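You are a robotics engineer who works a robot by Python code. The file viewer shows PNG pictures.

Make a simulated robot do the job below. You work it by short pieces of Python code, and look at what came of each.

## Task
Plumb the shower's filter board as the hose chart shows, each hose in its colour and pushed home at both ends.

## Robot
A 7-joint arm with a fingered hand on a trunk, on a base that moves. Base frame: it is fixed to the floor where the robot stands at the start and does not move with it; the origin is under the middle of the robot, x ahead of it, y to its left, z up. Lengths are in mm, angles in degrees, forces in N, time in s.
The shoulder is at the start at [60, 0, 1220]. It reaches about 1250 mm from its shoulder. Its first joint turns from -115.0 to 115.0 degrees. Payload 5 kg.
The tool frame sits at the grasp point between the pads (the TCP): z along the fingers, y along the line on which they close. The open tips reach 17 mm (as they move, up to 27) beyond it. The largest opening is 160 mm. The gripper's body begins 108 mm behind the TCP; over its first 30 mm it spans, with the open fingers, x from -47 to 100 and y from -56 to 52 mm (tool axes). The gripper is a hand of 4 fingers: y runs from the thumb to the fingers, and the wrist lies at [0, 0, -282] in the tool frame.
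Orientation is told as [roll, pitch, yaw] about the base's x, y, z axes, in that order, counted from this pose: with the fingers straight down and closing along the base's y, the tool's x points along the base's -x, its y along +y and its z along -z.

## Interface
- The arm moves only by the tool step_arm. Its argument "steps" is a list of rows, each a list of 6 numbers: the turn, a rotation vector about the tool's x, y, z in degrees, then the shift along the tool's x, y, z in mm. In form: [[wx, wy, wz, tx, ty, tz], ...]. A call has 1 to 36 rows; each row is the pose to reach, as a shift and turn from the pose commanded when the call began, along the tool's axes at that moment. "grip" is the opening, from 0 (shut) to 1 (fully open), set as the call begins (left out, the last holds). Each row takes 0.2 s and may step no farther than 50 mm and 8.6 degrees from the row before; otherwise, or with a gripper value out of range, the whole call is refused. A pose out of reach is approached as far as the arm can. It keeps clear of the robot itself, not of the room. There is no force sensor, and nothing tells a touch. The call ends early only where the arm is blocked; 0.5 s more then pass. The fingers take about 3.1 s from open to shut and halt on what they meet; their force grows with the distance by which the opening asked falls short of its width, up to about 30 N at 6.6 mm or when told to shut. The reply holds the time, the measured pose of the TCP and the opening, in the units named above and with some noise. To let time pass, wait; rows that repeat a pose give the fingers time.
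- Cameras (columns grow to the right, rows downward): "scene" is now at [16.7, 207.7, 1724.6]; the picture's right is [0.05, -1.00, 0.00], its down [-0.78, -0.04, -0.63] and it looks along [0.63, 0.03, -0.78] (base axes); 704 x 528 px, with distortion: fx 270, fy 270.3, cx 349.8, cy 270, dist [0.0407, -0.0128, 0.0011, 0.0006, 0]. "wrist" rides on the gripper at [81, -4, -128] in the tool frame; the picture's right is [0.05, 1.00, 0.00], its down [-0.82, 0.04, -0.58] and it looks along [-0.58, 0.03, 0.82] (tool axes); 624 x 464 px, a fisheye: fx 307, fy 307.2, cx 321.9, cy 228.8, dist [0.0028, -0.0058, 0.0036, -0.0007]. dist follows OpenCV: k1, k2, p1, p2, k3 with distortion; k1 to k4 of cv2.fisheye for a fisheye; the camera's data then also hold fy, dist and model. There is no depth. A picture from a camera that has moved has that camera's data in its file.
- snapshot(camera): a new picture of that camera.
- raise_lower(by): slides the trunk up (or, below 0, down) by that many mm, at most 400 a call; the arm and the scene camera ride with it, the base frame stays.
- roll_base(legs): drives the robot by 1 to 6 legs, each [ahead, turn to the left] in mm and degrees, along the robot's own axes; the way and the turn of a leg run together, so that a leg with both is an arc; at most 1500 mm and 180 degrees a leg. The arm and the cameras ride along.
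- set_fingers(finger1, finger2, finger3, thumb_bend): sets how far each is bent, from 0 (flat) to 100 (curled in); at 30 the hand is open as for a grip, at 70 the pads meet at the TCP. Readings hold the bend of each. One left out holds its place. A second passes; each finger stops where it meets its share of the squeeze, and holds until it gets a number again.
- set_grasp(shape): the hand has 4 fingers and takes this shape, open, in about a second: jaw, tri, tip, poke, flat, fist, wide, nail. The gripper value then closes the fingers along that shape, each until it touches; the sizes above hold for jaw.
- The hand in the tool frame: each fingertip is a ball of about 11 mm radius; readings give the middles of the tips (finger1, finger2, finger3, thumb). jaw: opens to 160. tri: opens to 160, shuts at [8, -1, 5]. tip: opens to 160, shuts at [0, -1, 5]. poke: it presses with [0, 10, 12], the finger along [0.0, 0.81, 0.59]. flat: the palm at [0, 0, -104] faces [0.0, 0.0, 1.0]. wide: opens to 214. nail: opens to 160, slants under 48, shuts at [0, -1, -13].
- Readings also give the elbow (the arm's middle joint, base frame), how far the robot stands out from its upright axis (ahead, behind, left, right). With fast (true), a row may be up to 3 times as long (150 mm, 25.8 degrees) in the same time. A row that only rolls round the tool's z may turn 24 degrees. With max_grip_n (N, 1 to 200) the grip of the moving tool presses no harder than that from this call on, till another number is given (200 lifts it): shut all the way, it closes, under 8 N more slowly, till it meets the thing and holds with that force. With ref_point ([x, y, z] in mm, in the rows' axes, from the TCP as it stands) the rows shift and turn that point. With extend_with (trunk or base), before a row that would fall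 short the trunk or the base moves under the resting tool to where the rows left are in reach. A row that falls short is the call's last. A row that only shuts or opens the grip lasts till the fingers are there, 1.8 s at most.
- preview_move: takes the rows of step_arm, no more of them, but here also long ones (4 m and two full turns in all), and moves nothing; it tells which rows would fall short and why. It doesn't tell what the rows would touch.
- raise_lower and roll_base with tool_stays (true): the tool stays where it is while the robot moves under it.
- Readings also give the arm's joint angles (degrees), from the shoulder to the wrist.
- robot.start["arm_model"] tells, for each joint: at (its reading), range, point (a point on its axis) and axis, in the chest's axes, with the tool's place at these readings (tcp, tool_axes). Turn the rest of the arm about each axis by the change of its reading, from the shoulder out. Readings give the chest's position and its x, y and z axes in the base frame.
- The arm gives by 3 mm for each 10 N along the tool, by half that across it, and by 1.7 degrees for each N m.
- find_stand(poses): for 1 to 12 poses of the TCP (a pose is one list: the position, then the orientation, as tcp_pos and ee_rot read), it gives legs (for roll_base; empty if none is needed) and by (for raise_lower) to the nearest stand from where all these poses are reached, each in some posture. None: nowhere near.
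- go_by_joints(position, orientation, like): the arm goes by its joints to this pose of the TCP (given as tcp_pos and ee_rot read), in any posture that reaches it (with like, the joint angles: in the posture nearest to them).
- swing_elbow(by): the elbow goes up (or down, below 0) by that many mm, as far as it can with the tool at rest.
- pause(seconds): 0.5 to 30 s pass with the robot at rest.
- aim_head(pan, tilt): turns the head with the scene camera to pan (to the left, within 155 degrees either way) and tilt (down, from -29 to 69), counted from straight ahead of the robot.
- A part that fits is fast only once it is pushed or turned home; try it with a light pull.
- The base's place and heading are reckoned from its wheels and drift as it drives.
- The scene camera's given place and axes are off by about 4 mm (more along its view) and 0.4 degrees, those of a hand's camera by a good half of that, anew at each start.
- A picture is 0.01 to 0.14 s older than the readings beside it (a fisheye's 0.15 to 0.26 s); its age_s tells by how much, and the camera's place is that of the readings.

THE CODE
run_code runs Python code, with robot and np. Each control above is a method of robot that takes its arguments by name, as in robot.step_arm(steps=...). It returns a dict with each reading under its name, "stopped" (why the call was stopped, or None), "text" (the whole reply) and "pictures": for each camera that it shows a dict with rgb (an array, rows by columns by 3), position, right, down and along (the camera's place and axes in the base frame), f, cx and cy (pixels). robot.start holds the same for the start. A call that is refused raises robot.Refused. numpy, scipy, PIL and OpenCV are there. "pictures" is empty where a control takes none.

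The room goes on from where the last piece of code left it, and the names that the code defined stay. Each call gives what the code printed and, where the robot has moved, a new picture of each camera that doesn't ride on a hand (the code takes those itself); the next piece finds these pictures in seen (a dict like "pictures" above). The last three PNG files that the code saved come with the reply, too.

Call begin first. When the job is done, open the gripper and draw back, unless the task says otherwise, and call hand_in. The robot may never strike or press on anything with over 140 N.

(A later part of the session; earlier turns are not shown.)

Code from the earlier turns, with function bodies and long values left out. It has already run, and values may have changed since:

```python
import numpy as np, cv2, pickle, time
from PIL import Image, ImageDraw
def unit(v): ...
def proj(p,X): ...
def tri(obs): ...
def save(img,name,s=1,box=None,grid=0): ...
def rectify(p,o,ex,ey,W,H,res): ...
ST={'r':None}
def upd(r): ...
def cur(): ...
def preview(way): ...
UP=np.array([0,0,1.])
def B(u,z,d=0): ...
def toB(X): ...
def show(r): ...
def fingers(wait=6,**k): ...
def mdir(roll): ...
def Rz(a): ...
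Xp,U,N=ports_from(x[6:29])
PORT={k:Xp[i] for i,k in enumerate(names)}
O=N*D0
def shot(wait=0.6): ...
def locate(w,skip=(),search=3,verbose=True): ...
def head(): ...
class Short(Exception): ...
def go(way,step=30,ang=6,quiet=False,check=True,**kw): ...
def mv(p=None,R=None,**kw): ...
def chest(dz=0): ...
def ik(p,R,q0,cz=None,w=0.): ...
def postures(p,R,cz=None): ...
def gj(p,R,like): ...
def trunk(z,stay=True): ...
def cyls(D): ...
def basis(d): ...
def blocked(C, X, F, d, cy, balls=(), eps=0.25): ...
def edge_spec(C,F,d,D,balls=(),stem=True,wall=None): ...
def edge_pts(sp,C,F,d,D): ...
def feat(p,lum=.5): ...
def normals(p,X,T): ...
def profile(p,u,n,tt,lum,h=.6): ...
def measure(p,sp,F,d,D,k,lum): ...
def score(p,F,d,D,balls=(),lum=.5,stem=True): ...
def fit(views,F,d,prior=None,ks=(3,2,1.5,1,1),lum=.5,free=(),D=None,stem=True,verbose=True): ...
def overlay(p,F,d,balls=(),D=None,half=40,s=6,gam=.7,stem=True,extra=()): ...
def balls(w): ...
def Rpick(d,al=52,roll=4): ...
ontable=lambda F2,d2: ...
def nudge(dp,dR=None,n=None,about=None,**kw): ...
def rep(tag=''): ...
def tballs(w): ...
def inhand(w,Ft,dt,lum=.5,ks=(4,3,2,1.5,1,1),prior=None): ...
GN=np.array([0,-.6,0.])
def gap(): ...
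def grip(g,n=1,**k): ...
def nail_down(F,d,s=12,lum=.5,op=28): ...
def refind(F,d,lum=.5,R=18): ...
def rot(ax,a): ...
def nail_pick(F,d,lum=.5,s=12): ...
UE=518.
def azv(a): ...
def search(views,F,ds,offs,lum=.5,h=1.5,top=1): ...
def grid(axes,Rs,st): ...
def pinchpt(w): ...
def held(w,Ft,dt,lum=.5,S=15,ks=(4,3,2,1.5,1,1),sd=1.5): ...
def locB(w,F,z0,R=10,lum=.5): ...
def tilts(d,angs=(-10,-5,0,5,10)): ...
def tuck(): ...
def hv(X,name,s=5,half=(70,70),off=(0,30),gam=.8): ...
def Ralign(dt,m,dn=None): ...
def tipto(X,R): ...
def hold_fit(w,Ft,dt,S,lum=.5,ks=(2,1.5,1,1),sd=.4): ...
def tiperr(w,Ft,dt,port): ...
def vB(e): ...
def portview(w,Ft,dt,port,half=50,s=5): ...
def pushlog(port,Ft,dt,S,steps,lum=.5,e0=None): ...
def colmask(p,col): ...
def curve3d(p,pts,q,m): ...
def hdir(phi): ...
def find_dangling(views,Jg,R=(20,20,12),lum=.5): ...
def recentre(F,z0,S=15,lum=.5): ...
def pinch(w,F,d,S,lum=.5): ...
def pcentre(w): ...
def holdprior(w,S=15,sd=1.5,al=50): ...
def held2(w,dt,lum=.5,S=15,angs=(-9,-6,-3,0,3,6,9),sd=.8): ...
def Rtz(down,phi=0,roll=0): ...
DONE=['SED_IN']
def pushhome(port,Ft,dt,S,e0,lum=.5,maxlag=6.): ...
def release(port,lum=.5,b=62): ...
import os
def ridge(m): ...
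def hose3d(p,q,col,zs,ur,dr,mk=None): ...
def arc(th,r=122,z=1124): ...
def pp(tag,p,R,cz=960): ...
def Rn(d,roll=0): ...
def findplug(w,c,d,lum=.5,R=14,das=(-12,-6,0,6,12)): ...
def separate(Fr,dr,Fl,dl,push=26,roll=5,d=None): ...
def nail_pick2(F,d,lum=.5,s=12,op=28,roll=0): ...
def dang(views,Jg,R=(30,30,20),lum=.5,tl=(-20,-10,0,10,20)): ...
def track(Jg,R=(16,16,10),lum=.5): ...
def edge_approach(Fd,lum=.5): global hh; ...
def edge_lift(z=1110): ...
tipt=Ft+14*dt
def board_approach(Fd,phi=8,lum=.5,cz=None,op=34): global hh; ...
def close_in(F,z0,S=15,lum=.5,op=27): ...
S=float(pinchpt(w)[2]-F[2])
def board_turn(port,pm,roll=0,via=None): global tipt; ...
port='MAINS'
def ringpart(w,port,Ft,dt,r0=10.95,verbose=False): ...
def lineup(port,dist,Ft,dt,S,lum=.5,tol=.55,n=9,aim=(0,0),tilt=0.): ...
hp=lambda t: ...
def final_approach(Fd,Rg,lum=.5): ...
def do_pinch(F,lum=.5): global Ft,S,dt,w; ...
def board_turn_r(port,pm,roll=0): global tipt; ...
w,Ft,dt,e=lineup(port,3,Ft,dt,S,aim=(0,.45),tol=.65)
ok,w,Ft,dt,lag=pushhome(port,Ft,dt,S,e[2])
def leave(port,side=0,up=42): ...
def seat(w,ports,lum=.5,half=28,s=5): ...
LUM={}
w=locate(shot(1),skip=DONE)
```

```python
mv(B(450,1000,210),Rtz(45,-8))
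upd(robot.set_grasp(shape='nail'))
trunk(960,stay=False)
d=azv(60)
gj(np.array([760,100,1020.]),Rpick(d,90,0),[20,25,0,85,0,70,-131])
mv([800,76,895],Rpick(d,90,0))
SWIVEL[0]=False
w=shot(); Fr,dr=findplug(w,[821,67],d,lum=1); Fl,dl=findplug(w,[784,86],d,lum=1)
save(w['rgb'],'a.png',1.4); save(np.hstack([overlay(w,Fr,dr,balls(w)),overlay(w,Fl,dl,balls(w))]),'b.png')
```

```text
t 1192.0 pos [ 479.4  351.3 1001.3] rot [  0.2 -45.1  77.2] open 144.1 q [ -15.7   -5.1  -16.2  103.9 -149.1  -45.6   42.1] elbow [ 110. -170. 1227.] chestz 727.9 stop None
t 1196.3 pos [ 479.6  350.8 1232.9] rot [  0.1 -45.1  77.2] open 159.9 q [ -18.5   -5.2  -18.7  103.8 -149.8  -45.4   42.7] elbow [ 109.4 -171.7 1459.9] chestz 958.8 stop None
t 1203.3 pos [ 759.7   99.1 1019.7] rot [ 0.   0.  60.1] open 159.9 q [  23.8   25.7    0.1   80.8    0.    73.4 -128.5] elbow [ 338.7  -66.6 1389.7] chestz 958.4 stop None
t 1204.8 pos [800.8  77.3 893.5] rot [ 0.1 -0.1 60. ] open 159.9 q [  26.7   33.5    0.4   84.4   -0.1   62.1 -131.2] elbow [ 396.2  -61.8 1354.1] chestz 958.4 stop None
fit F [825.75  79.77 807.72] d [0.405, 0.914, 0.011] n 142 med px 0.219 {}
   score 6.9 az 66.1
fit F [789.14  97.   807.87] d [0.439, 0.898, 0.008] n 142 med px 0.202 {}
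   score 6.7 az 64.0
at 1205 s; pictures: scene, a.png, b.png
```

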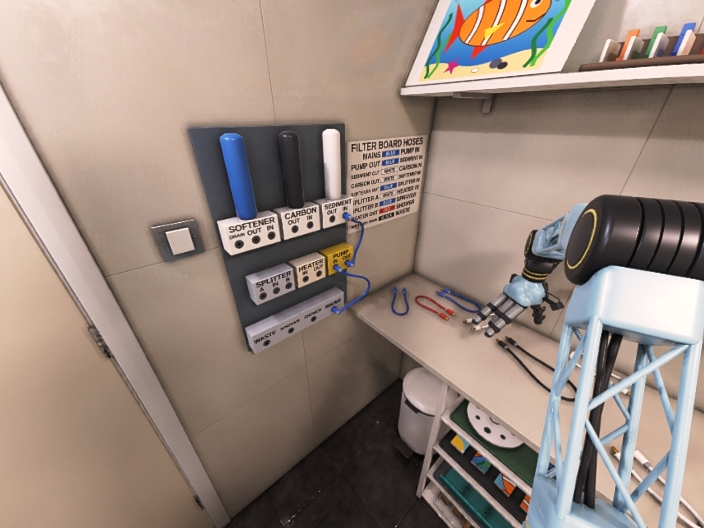

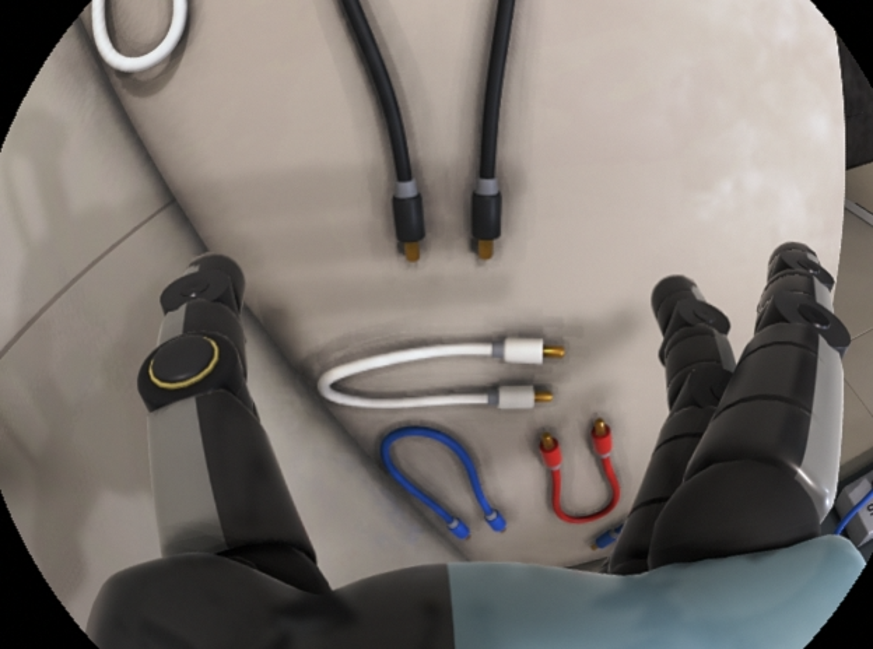

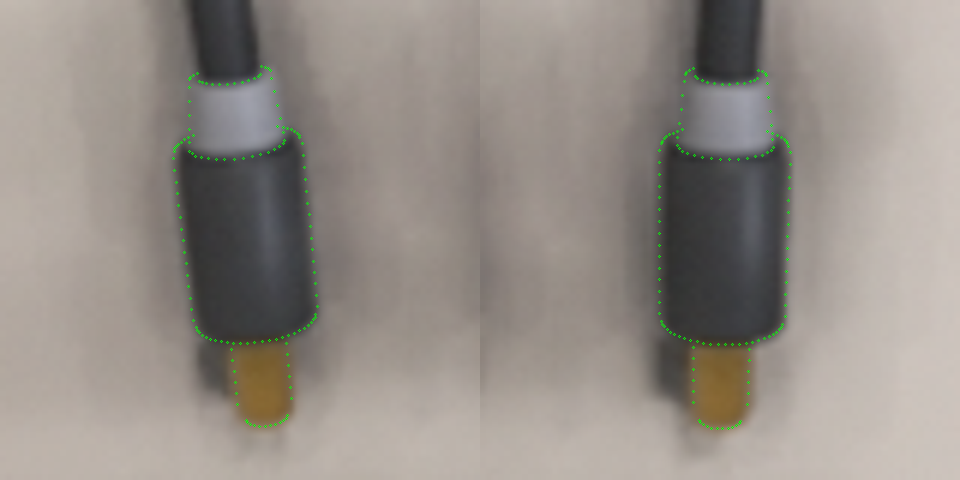

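```python
def Rb(d,roll=0,flip=True): return Rpick(-np.array(d) if flip else np.array(d),90,roll)
def separate(Fr,dr,Fl,dl,push=26,roll=5,flip=True):
    d=unit((dr+dl)*[1,1,0]); left=np.cross(UP,d); R=Rb(d,roll,flip)
    c=(Fr-11*dr+Fl-11*dl)/2; th=np.array(ST['r']['fingertips'][3])
    c[2]=845; mv(c-R@th,R,step=25,quiet=True)
    w=shot(); t=w['tcp']+w['R']@w['tips'][3]; c[2]=815.5
    nudge(c-t,n=4); w=shot(); t=w['tcp']+w['R']@w['tips'][3]; print('thumb',t,'want',c); im=w['rgb']
    nudge(left*push,n=5); nudge(-left*np.sign(push)*4); nudge(UP*30,n=2)
    return im
def nail_pick2(F,d,lum=.5,s=12,op=28,roll=0,flip=True):
    grip(op/160,3,max_grip_n=200); upd(robot.pause(seconds=.8))
    Rg=Rb(d,roll,flip); c=F-s*d; c[2]=825
    mv(c-Rg@GN,Rg,step=20,quiet=True)
    w=shot(); F,d,_=fit([(w,balls(w))],F,d,prior=ontable,lum=lum,ks=(4,3,2,1,1))
    c=F-s*d; c[2]=804
    nudge(c-(w['tcp']+w['R']@GN),n=3); w=shot()
    c[2]=798.3
    nudge(c-(w['tcp']+w['R']@GN),n=2); w=rep(); im=w['rgb']
    grip(0,max_grip_n=5); upd(robot.pause(seconds=.5))
    nudge([0,0,6]); grip(0,2,max_grip_n=18); nudge([0,0,10],n=2); w=shot(); show(ST['r'])
    save(np.hstack([im,w['rgb']]),'a.png',1.1)
    if gap()<27: raise Short('lost')
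    sg=1 if flip else -1
    r=inhand(w,np.array([s*sg,-1.5,-10.3]),np.array([1.*sg,0,.0]),lum=lum)
    fingers(finger1=0,finger3=0); return r
im=separate(Fr,dr,Fl,dl,push=30,roll=3,flip=False)
mv(np.r_[(Fr-12*dr)[:2],870],Rb(dr,0,False))
w=shot(); Fr,dr=findplug(w,Fr-11.6*dr,dr,lum=1,R=8); Fl,dl=findplug(w,Fl-11.6*dl+np.cross(UP,dl)*28,Rz(10)@dl,lum=1)
save(np.hstack([im,w['rgb']]),'b.png',1.1); sep=np.linalg.norm(Fr-12*dr-Fl+12*dl); print('sep',sep)
if sep>62: Fn,dn_=nail_pick2(Fr,dr,lum=1,flip=False)
```

```text
thumb [805.79  78.33 815.49] want [802.8   78.42 815.5 ]
t 1213.2 pos [821.1  67.4 868. ] rot [ 0.3  0.3 66.1] open 159.9 q [  26.6   36.8   -1.6   81.9    1.    61.8 -139.2] elbow [ 417.4  -58.7 1334.6] chestz 958.8 stop None
fit F [828.05  79.39 807.62] d [0.41, 0.912, 0.008] n 142 med px 0.208 {}
   score 6.7 az 65.8
fit F [763.09 107.51 807.83] d [0.282, 0.959, 0.005] n 142 med px 0.261 {}
   score 6.4 az 73.6
sep 69.14716572209845
fit F [827.85  79.75 807.53] d [0.415, 0.91, 0.01] n 140 med px 0.287 {}
 pinch [822.3   70.49 793.93] f2 [799.53  81.06 811.13] th [846.23  59.83 812.63] f1 814.2 [1.0, 68.0, 1.0, 53.0]
nail 8.9 [27.0, 74.0, 27.0, 57.0] [[30.0, 94.9, 3.9], [-0.4, 13.1, -11.7], [-30.3, 94.9, 4.1], [-0.9, -19.1, -14.9]]
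fit F [-12.43  -2.41  -9.25] d [-0.998, -0.004, -0.059] n 109 med px 0.273 {}
at 1229 s; pictures: scene, b.png, a.png
```

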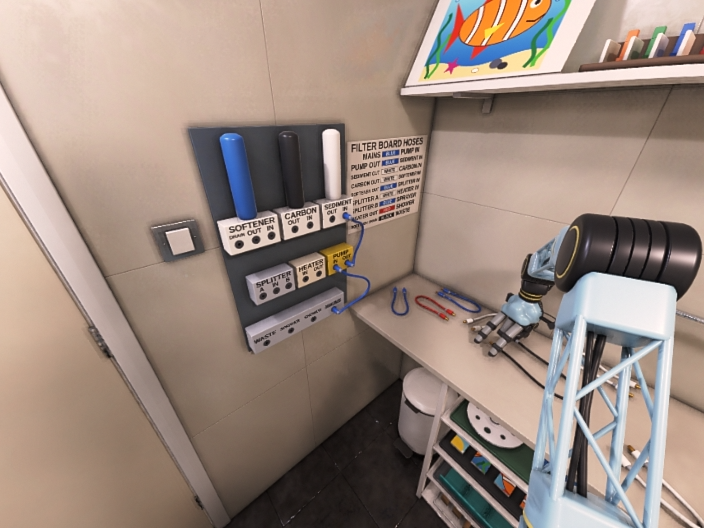

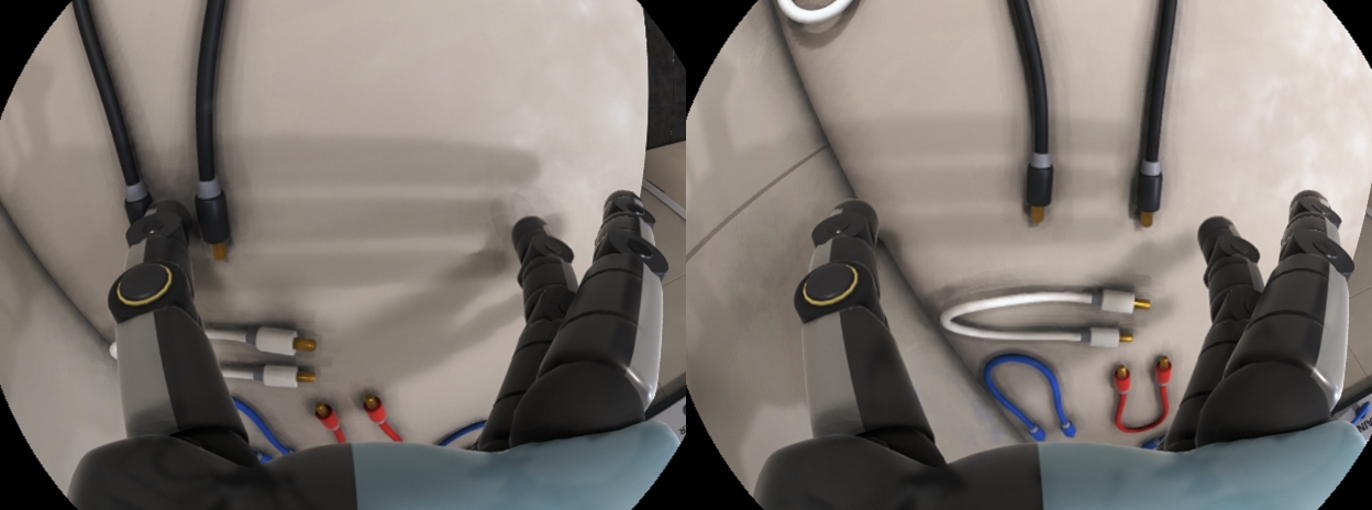

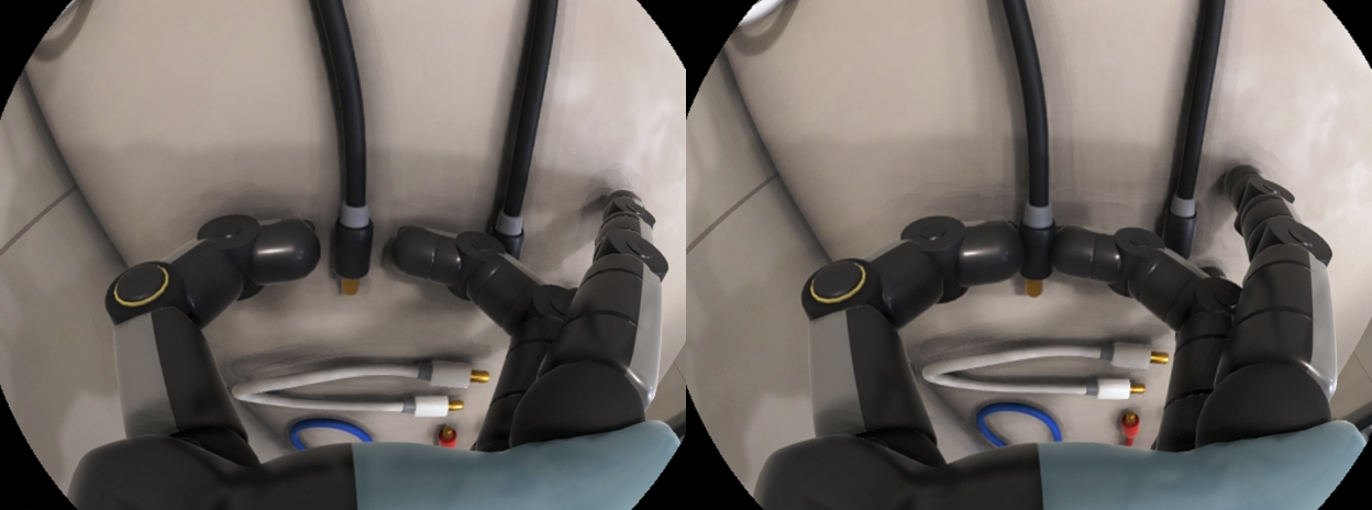

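```python
p0,Rc=cur()
go([(p0+[-5,0,50],Rc),(p0+[-40,10,130],Rc)],step=10)
w=shot(); im1=w['rgb']; print(gap()); print(inhand(w,Fn,dn_,lum=1))
if gap()>27:
    go([(np.array([700,190,1060.]),Rb(azv(85),0,False)),(np.array([660,280,1120.]),Rb(azv(110),0,False))],step=12,ang=4)
w=shot(2); save(np.hstack([im1,w['rgb']]),'b.png',1.1); show(ST['r']); h=hv(cur()[0],'c.png',4,half=(90,90),off=(10,50))
```

```text
t 1232.7 pos [782.   81.2 942.8] rot [ 0.1 -0.2 66.1] open 128.3 q [  25.    29.5   -1.1   84.4    0.6   66.  -137. ] elbow [ 365.7  -67.7 1369.1] chestz 958.7 stop None
30.993386391293225
fit F [-10.84  -2.53 -11.86] d [-0.993, 0.005, -0.121] n 108 med px 0.318 {}
(array([-10.84,  -2.53, -11.86]), array([-0.99,  0.  , -0.12]))
t 1238.9 pos [ 659.6  281.9 1120.8] rot [ -0.2   0.4 109.4] open 128.4 q [  14.2   25.4   11.7   69.2   -5.4   85.9 -157.4] elbow [ 313.   -24.8 1392. ] chestz 958.7 stop None
fingers 128.4 [6.0, 74.0, 3.0, 57.0] [[29.3, 120.7, -11.8], [-0.2, 11.8, -12.6], [-28.7, 123.3, -12.6], [-0.9, -19.1, -14.9]]
at 1242 s; pictures: scene, b.png, c.png
```

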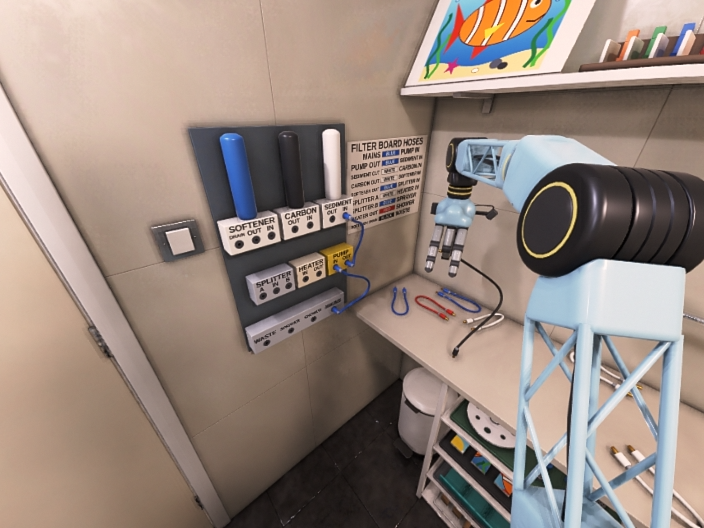

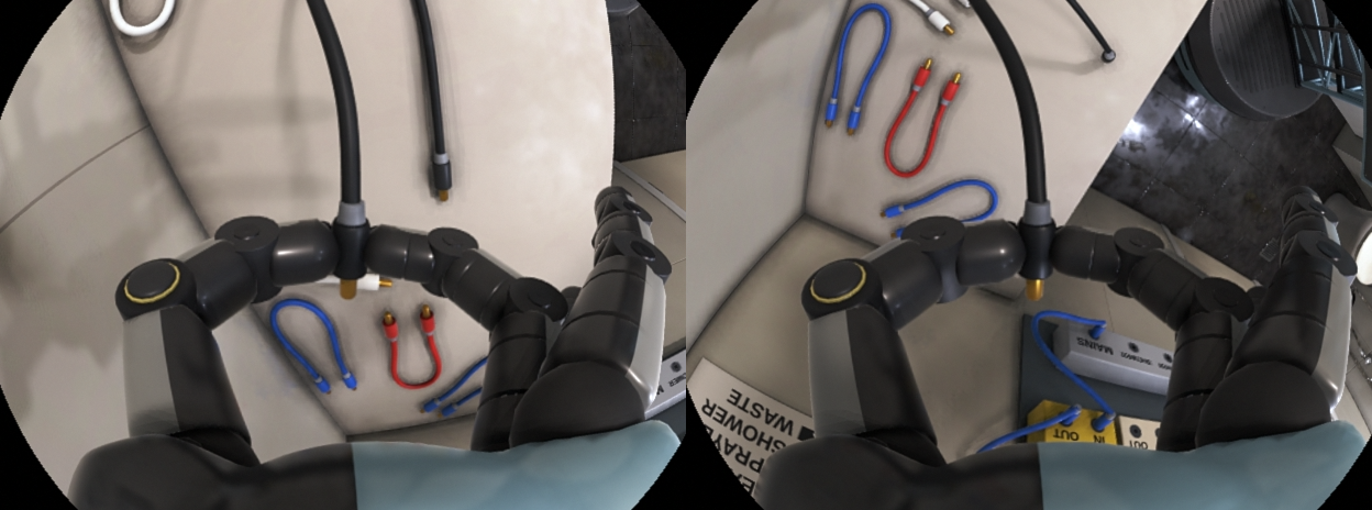

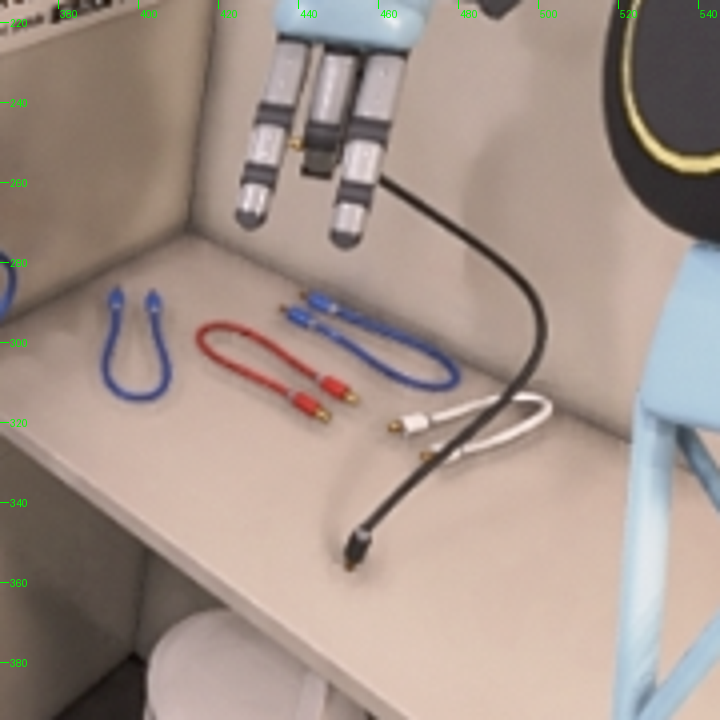

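```python
J,res=tri([(w,(384.5,51)),(h,(455.8,347))]); print(J,toB(J),res,'rel',toB(J)-toB(w['tcp']), (J-w['tcp'])@azv(110),(J-w['tcp'])@azv(200))
for a in (115,120,125):
    print(a,preview([(B(560,1150,230),Rb(azv(a),0,False)),(B(545,1000,200),Rb(azv(a),0,False)),(B(545,805,200),Rb(azv(a),0,False))])[:120])
```

```text
[617.41 180.11 847.22] [601.1  847.22 371.59] [4.8  2.22] rel [ -35.34 -274.23  104.09] -79.96943421146919 75.41592698136456
115 every row is in reach
fingertips at the last pose, as now bent (base frame): [[477.0, 278.0, 816.0], [564.0, 351.0, 815.
120 every row is in reach
fingertips at the last pose, as now bent (base frame): [[484.0, 270.0, 816.0], [564.0, 350.0, 815.
125 every row is in reach
fingertips at the last pose, as now bent (base frame): [[492.0, 262.0, 816.0], [565.0, 349.0, 815.
at 1246 s; pictures: scene
```

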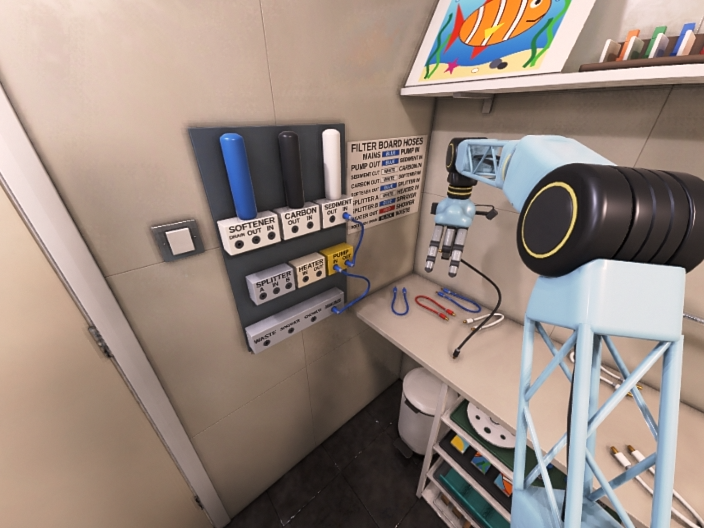

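```python
SWIVEL[0]=True
R1=Rb(azv(122),0,False)
go([(B(600,1140,240),Rb(azv(116),0,False)),(B(514,1135,175),R1)],step=8,ang=3)
upd(robot.pause(seconds=4))
w,h,Fd,dd=track(B(502,861,284),R=(20,20,14),lum=1)
def two(w,h,Fd,dd,name='a.png',half=45,s=6):
    save(np.hstack([overlay(w,Fd,dd,half=half,s=s),overlay(h,Fd,dd,half=half,s=s)]),name)
two(w,h,Fd,dd); save(w['rgb'],'b.png',1.2)
```

```text
t 1253.9 pos [ 546.5  382.8 1133.9] rot [ -0.1   0.  121.6] open 128.4 q [   4.3   24.4   15.1   69.4   -6.2   86.8 -156.4] elbow [ 278.3   10.4 1397.4] chestz 958.3 stop None
fit F [542.65 273.76 804.44] d [-0.032, -0.136, -0.99] n 164 med px 0.188 {}
score 7.32 F [519.12 804.44 284.19] joint [519.79 836.13 279.77] d [-0.02  0.14 -0.99]
at 1259 s; pictures: scene, a.png, b.png
```

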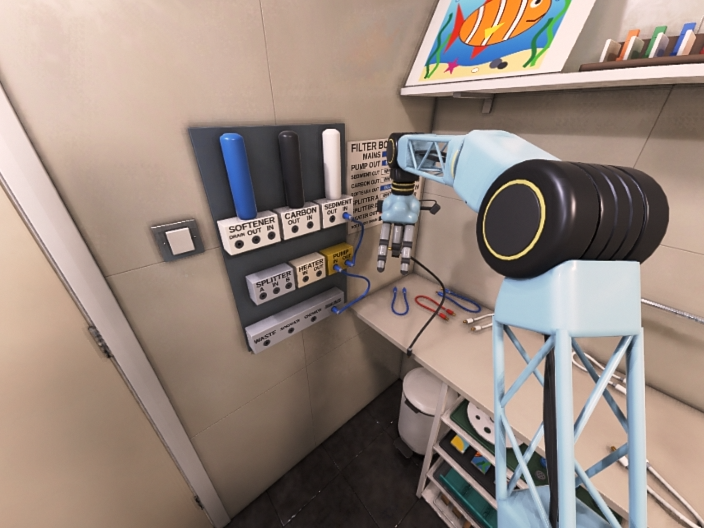

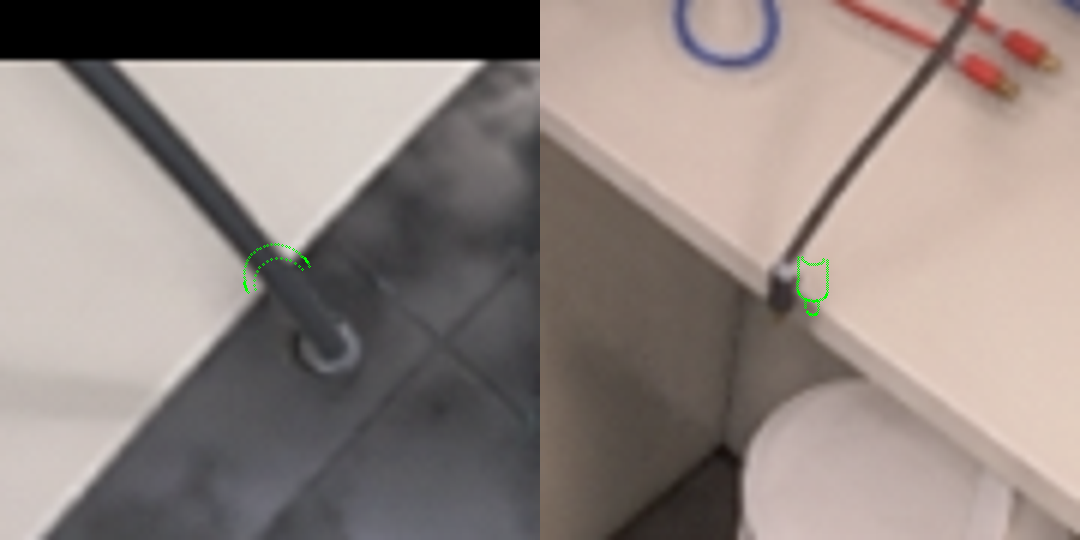

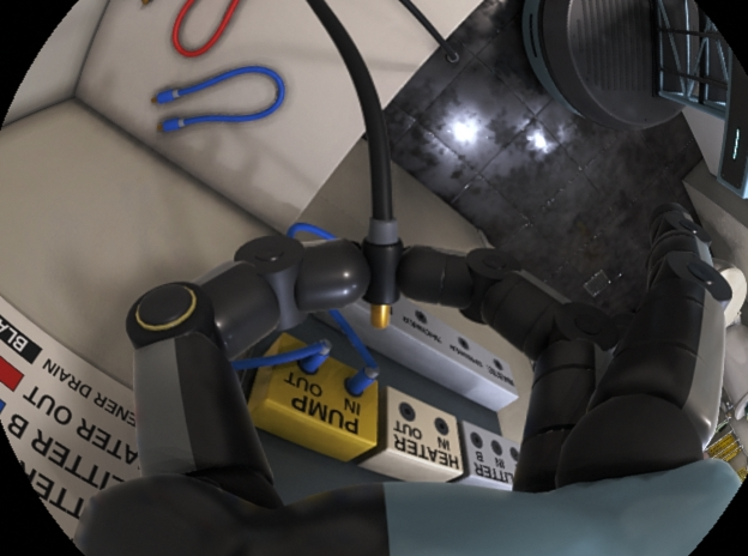

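```python
c=proj(h,Fd-dd*10).astype(int)
J,res=tri([(w,(377,47.5)),(h,(c[0]-45+246/6-.4,c[1]-45+269/6-.4))]); print(toB(J),res)
def crops(Jg,name,half=45,s=6,wait=1.5):
    w=shot(wait); h=head(); out=[]
    for p in (w,h):
        c=proj(p,Jg).astype(int); save((255*(p['rgb']/255.)**.7).astype(np.uint8),'t.png',s,(c[0]-half,c[1]-half,c[0]+half,c[1]+half),10); out.append(np.array(Image.open('t.png')))
    os.remove('t.png'); save(np.hstack(out),name); return w,h
du=499-toB(J)[0]
go([(B(514+du,1050,175),R1)],step=8)
w1,h1=crops(B(498,790,278),'a.png')
go([(B(518+du,980,182),R1)],step=8)
w,h=crops(B(495,785,278),'b.png'); hv(cur()[0],'c.png',4,half=(80,70),off=(20,40));
```

```text
[501.96 827.18 276.56] [0.06 0.03]
t 1262.6 pos [ 543.2  385.4 1049.2] rot [  0.   -0.2 122. ] open 128.4 q [   5.    24.7   15.4   79.5   -6.4   76.5 -156.2] elbow [ 282.7    6.7 1395.6] chestz 958.3 stop None
t 1266.3 pos [546.  373.7 980. ] rot [  0.3   0.5 122.1] open 128.4 q [   5.8   26.    15.3   86.3   -7.4   69.1 -156.1] elbow [ 293.1   10.5 1393.4] chestz 958.4 stop None
at 1268 s; pictures: scene, a.png, b.png, c.png
```

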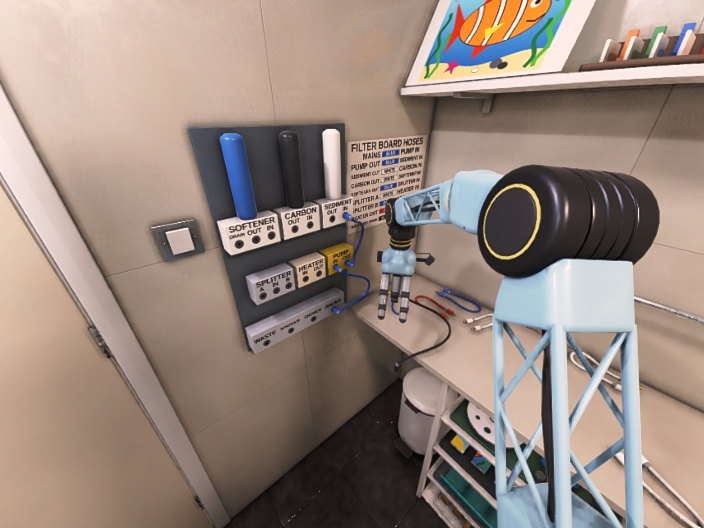

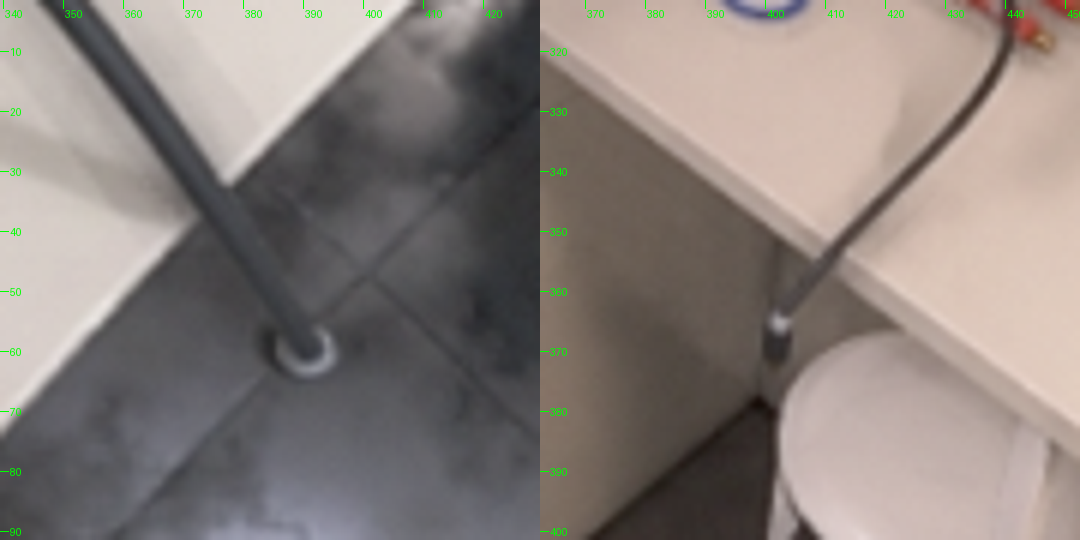

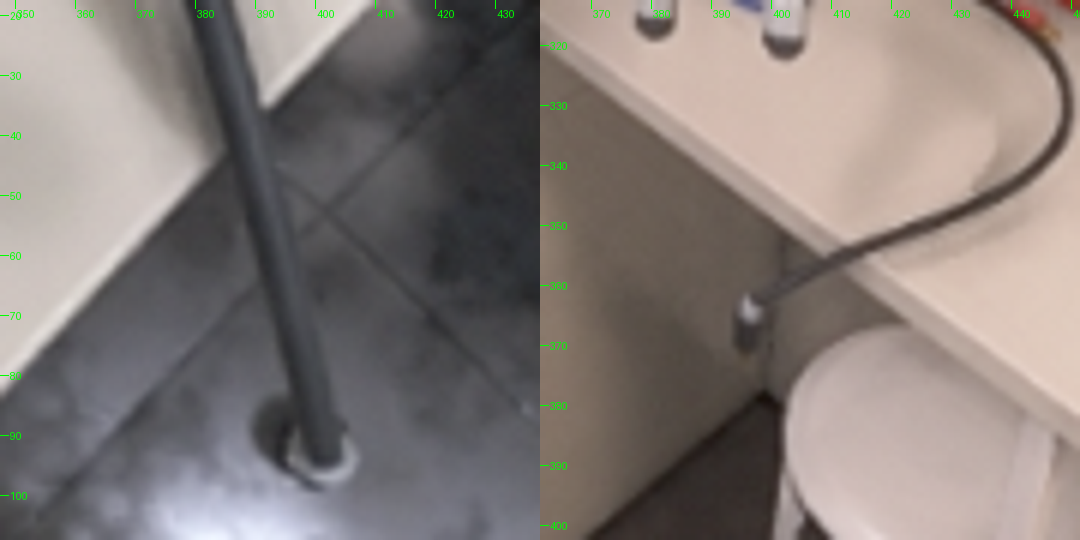

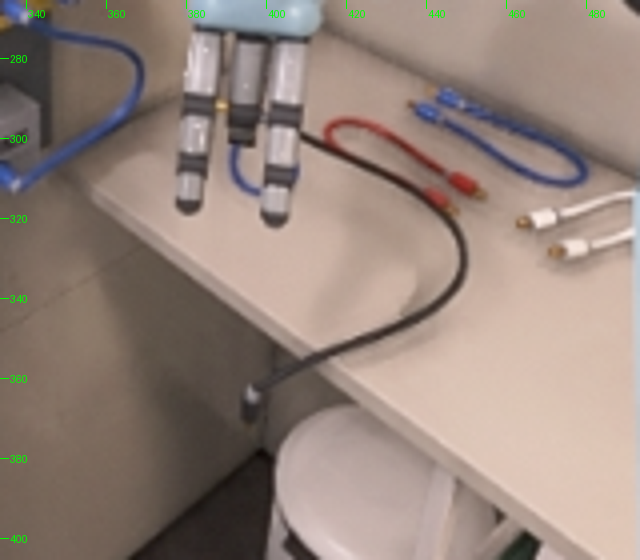

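```python
print(toB(tri([(w1,(390.5,59.8)),(h1,(402.2,364.5))])[0]))
J,res=tri([(w,(401.3,93)),(h,(396.6,363))]); print(toB(J),res)
b=toB(cur()[0]); print(b)
go([(B(b[0]+18,920,b[2]+14),R1),(B(b[0]+32,860,b[2]+24),R1)],step=8)
w,h=crops(B(488,797,270),'a.png',half=60,s=4.5); save(w['rgb'],'b.png',1.2); hv(cur()[0],'c.png',4,half=(80,70),off=(20,20));
```

```text
[477.83 766.24 273.03]
[463.25 773.06 260.58] [0.18 0.06]
[514.59 980.   184.19]
t 1271.8 pos [574.9 348.5 859.9] rot [ -0.1  -0.3 122.1] open 128.4 q [   8.    31.3   13.2   93.9   -7.9   55.6 -159. ] elbow [ 328.1   23.5 1363.2] chestz 958.6 stop None
at 1273 s; pictures: scene, a.png, b.png, c.png
```

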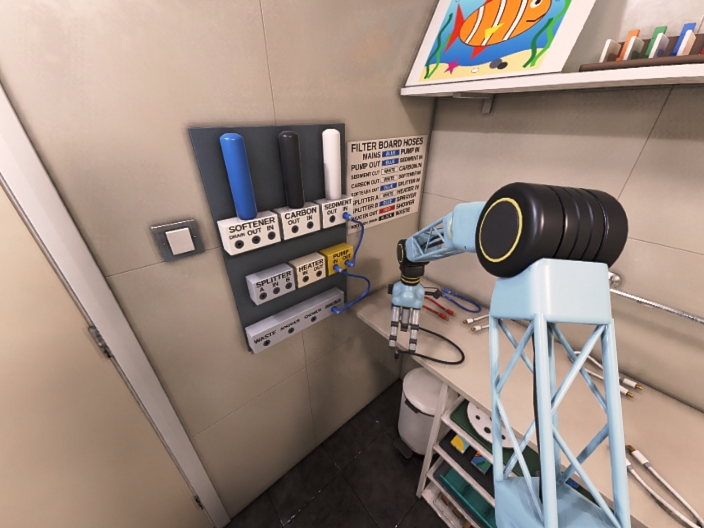

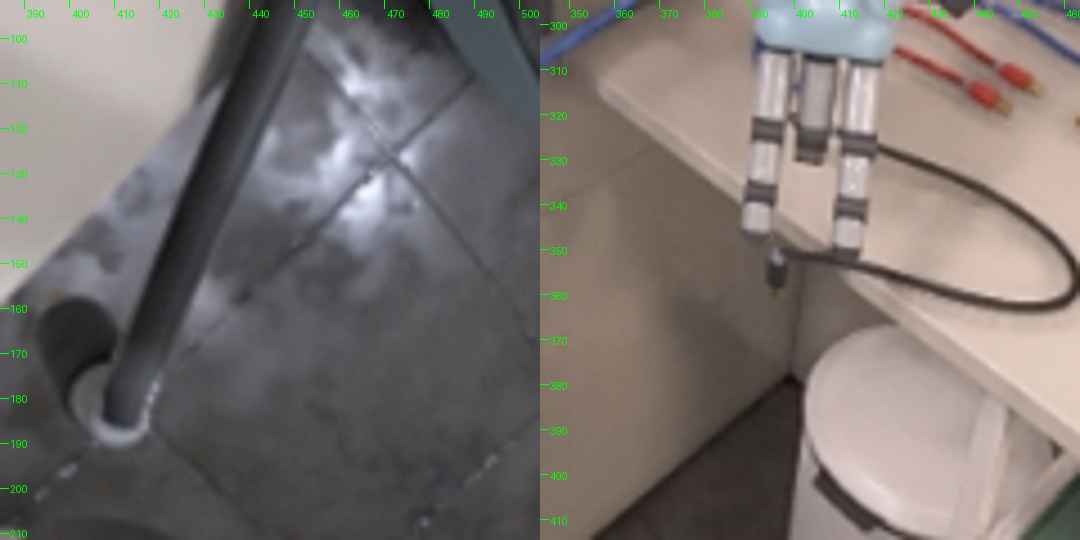

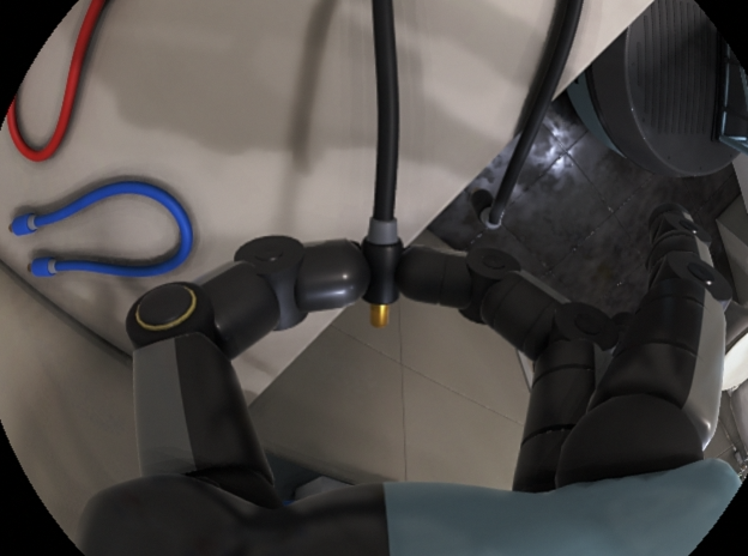

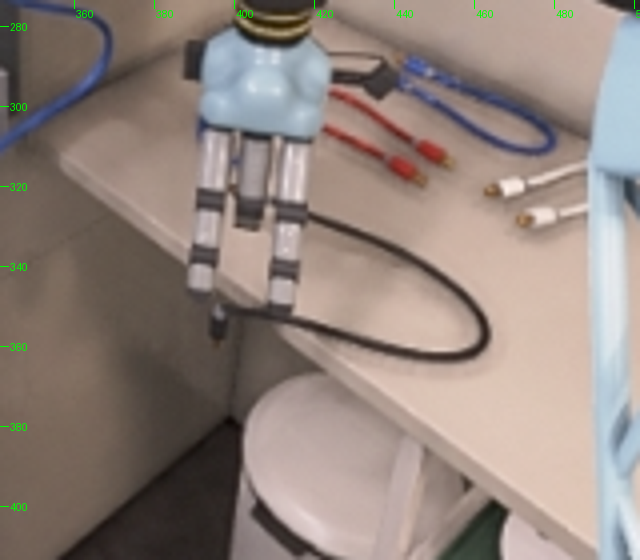

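```python
J,res=tri([(w,(409.5,182.5)),(h,(396.3,351))]); print(toB(J),res)
def topview(h,name,z=804):
    im=rectify(h,O+U*800-N*80+UP*(z-O[2]),-N,-U,480,380,1.)
    im=cv2.resize(im,None,fx=2,fy=2,interpolation=cv2.INTER_CUBIC)
    cv2.line(im,(0,int((800-UE)*2)),(960,int((800-UE)*2)),(0,255,0),1)
    for d_ in range(100,560,50): cv2.putText(im,str(d_),((d_-80)*2-12,15),0,.4,(0,200,0))
    for u_ in range(450,800,50): cv2.putText(im,str(u_),(0,(800-u_)*2+4),0,.4,(0,200,0))
    save(im,name)
topview(h,'a.png')
b=toB(cur()[0]); R2=Rb(azv(134),0,False)
print(preview([(B(b[0],850,b[2]),R2),(B(b[0],805,b[2]),R2)])[:200])
go([(B(b[0]-2,850,b[2]),R2)],step=5,ang=2)
w,h=crops(J,'b.png',half=60,s=4.5); topview(h,'c.png')
```

```text
[487.7  791.94 235.46] [0.19 0.04]
every row is in reach
fingertips at the last pose, as now bent (base frame): [[510.0, 242.0, 817.0], [568.0, 340.0, 817.0], [467.0, 284.0, 818.0], [590.0, 361.0, 820.0]]
t 1274.9 pos [575.5 348.9 849.2] rot [  0.    0.  133.8] open 128.4 q [  10.6   32.2   17.3   94.4  -11.2   55.1 -168. ] elbow [ 340.9   19.5 1362.7] chestz 960.0 stop None
at 1276 s; pictures: scene, a.png, b.png, c.png
```

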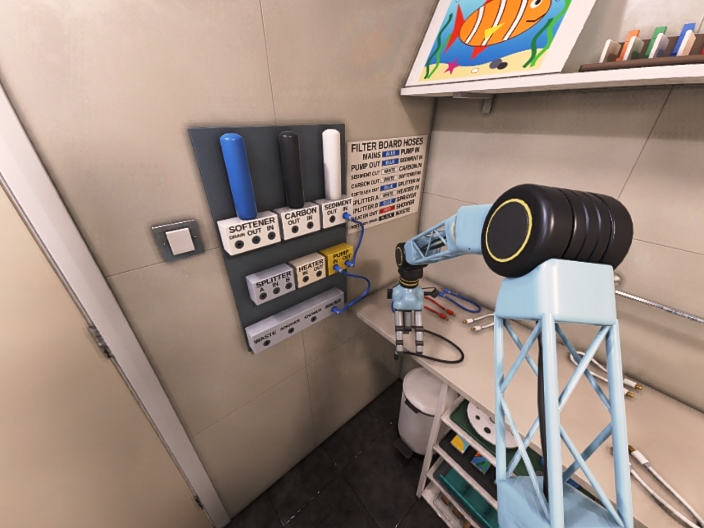

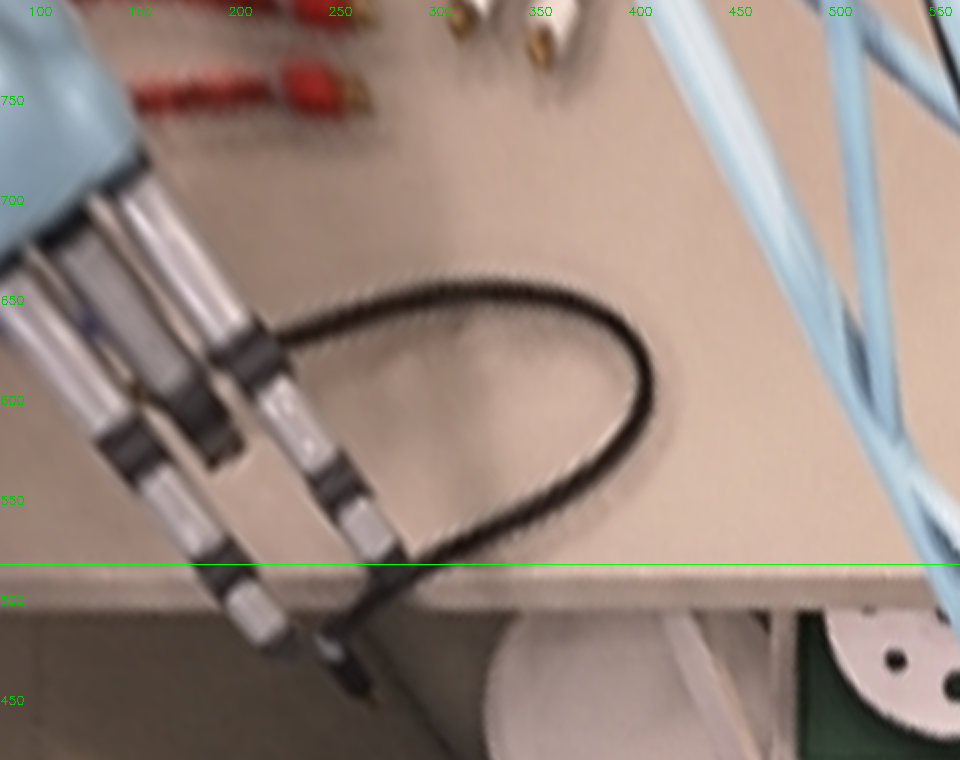

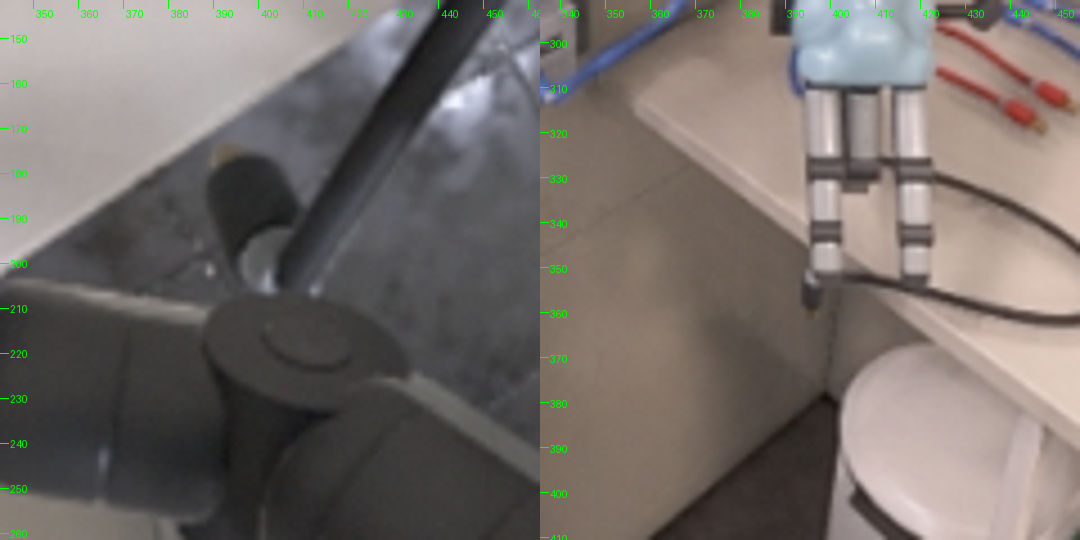

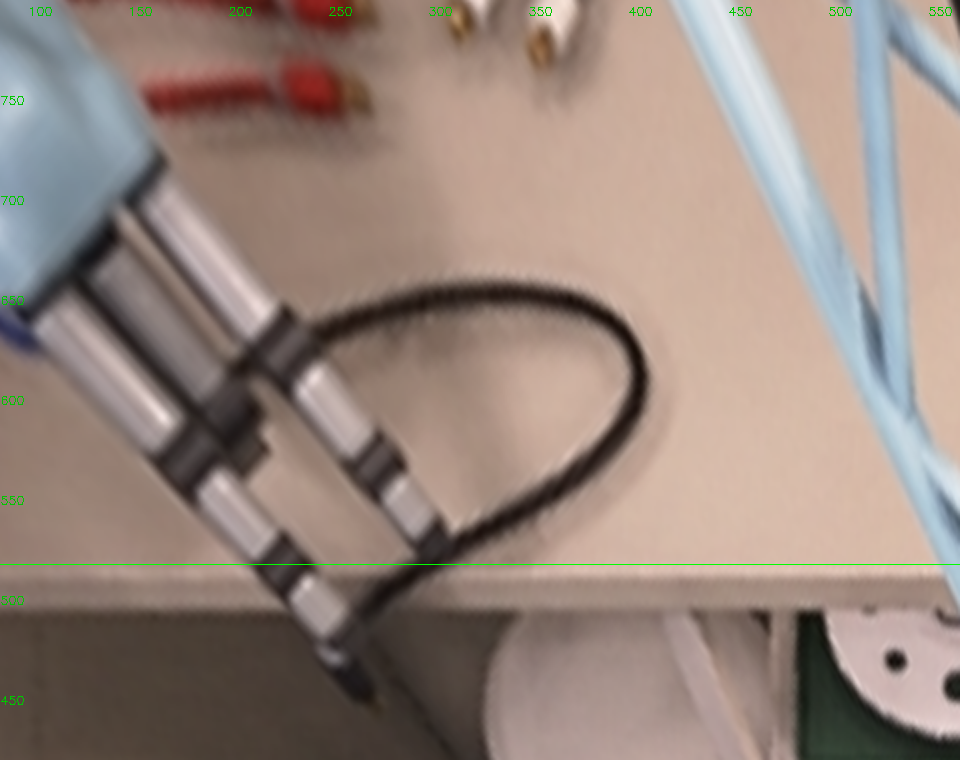

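```python
b=toB(cur()[0]); R3=Rb(azv(130),2,False)
go([(B(b[0]+8,818,b[2]+6),R3)],step=6)
w=shot(); nudge([0,0,802.5-w['tcp'][2]],n=4)
w1=shot(1); print(w1['tcp'])
grip(22/160,3,max_grip_n=200); upd(robot.pause(seconds=1)); show(ST['r'])
nudge([0,0,25],n=4); nudge([0,0,60],n=2)
w,h=crops(J,'b.png',half=50,s=5); topview(h,'c.png'); save(np.hstack([w1['rgb'],w['rgb']]),'a.png',1.1)
```

```text
t 1277.9 pos [582. 342. 821.] rot [  1.9   0.1 130.3] open 128.4 q [  13.1   35.5   20.    93.7  -13.8   55.1 -163.4] elbow [ 367.1   22.1 1343.6] chestz 960.0 stop None
[582.29 340.82 802.08]
nail 23.6 [2.0, 70.0, 3.0, 55.0] [[30.0, 124.1, -14.7], [-0.3, 21.8, -12.2], [-29.7, 121.9, -12.7], [-0.6, -24.8, -13.7]]
at 1288 s; pictures: scene, b.png, c.png, a.png
```

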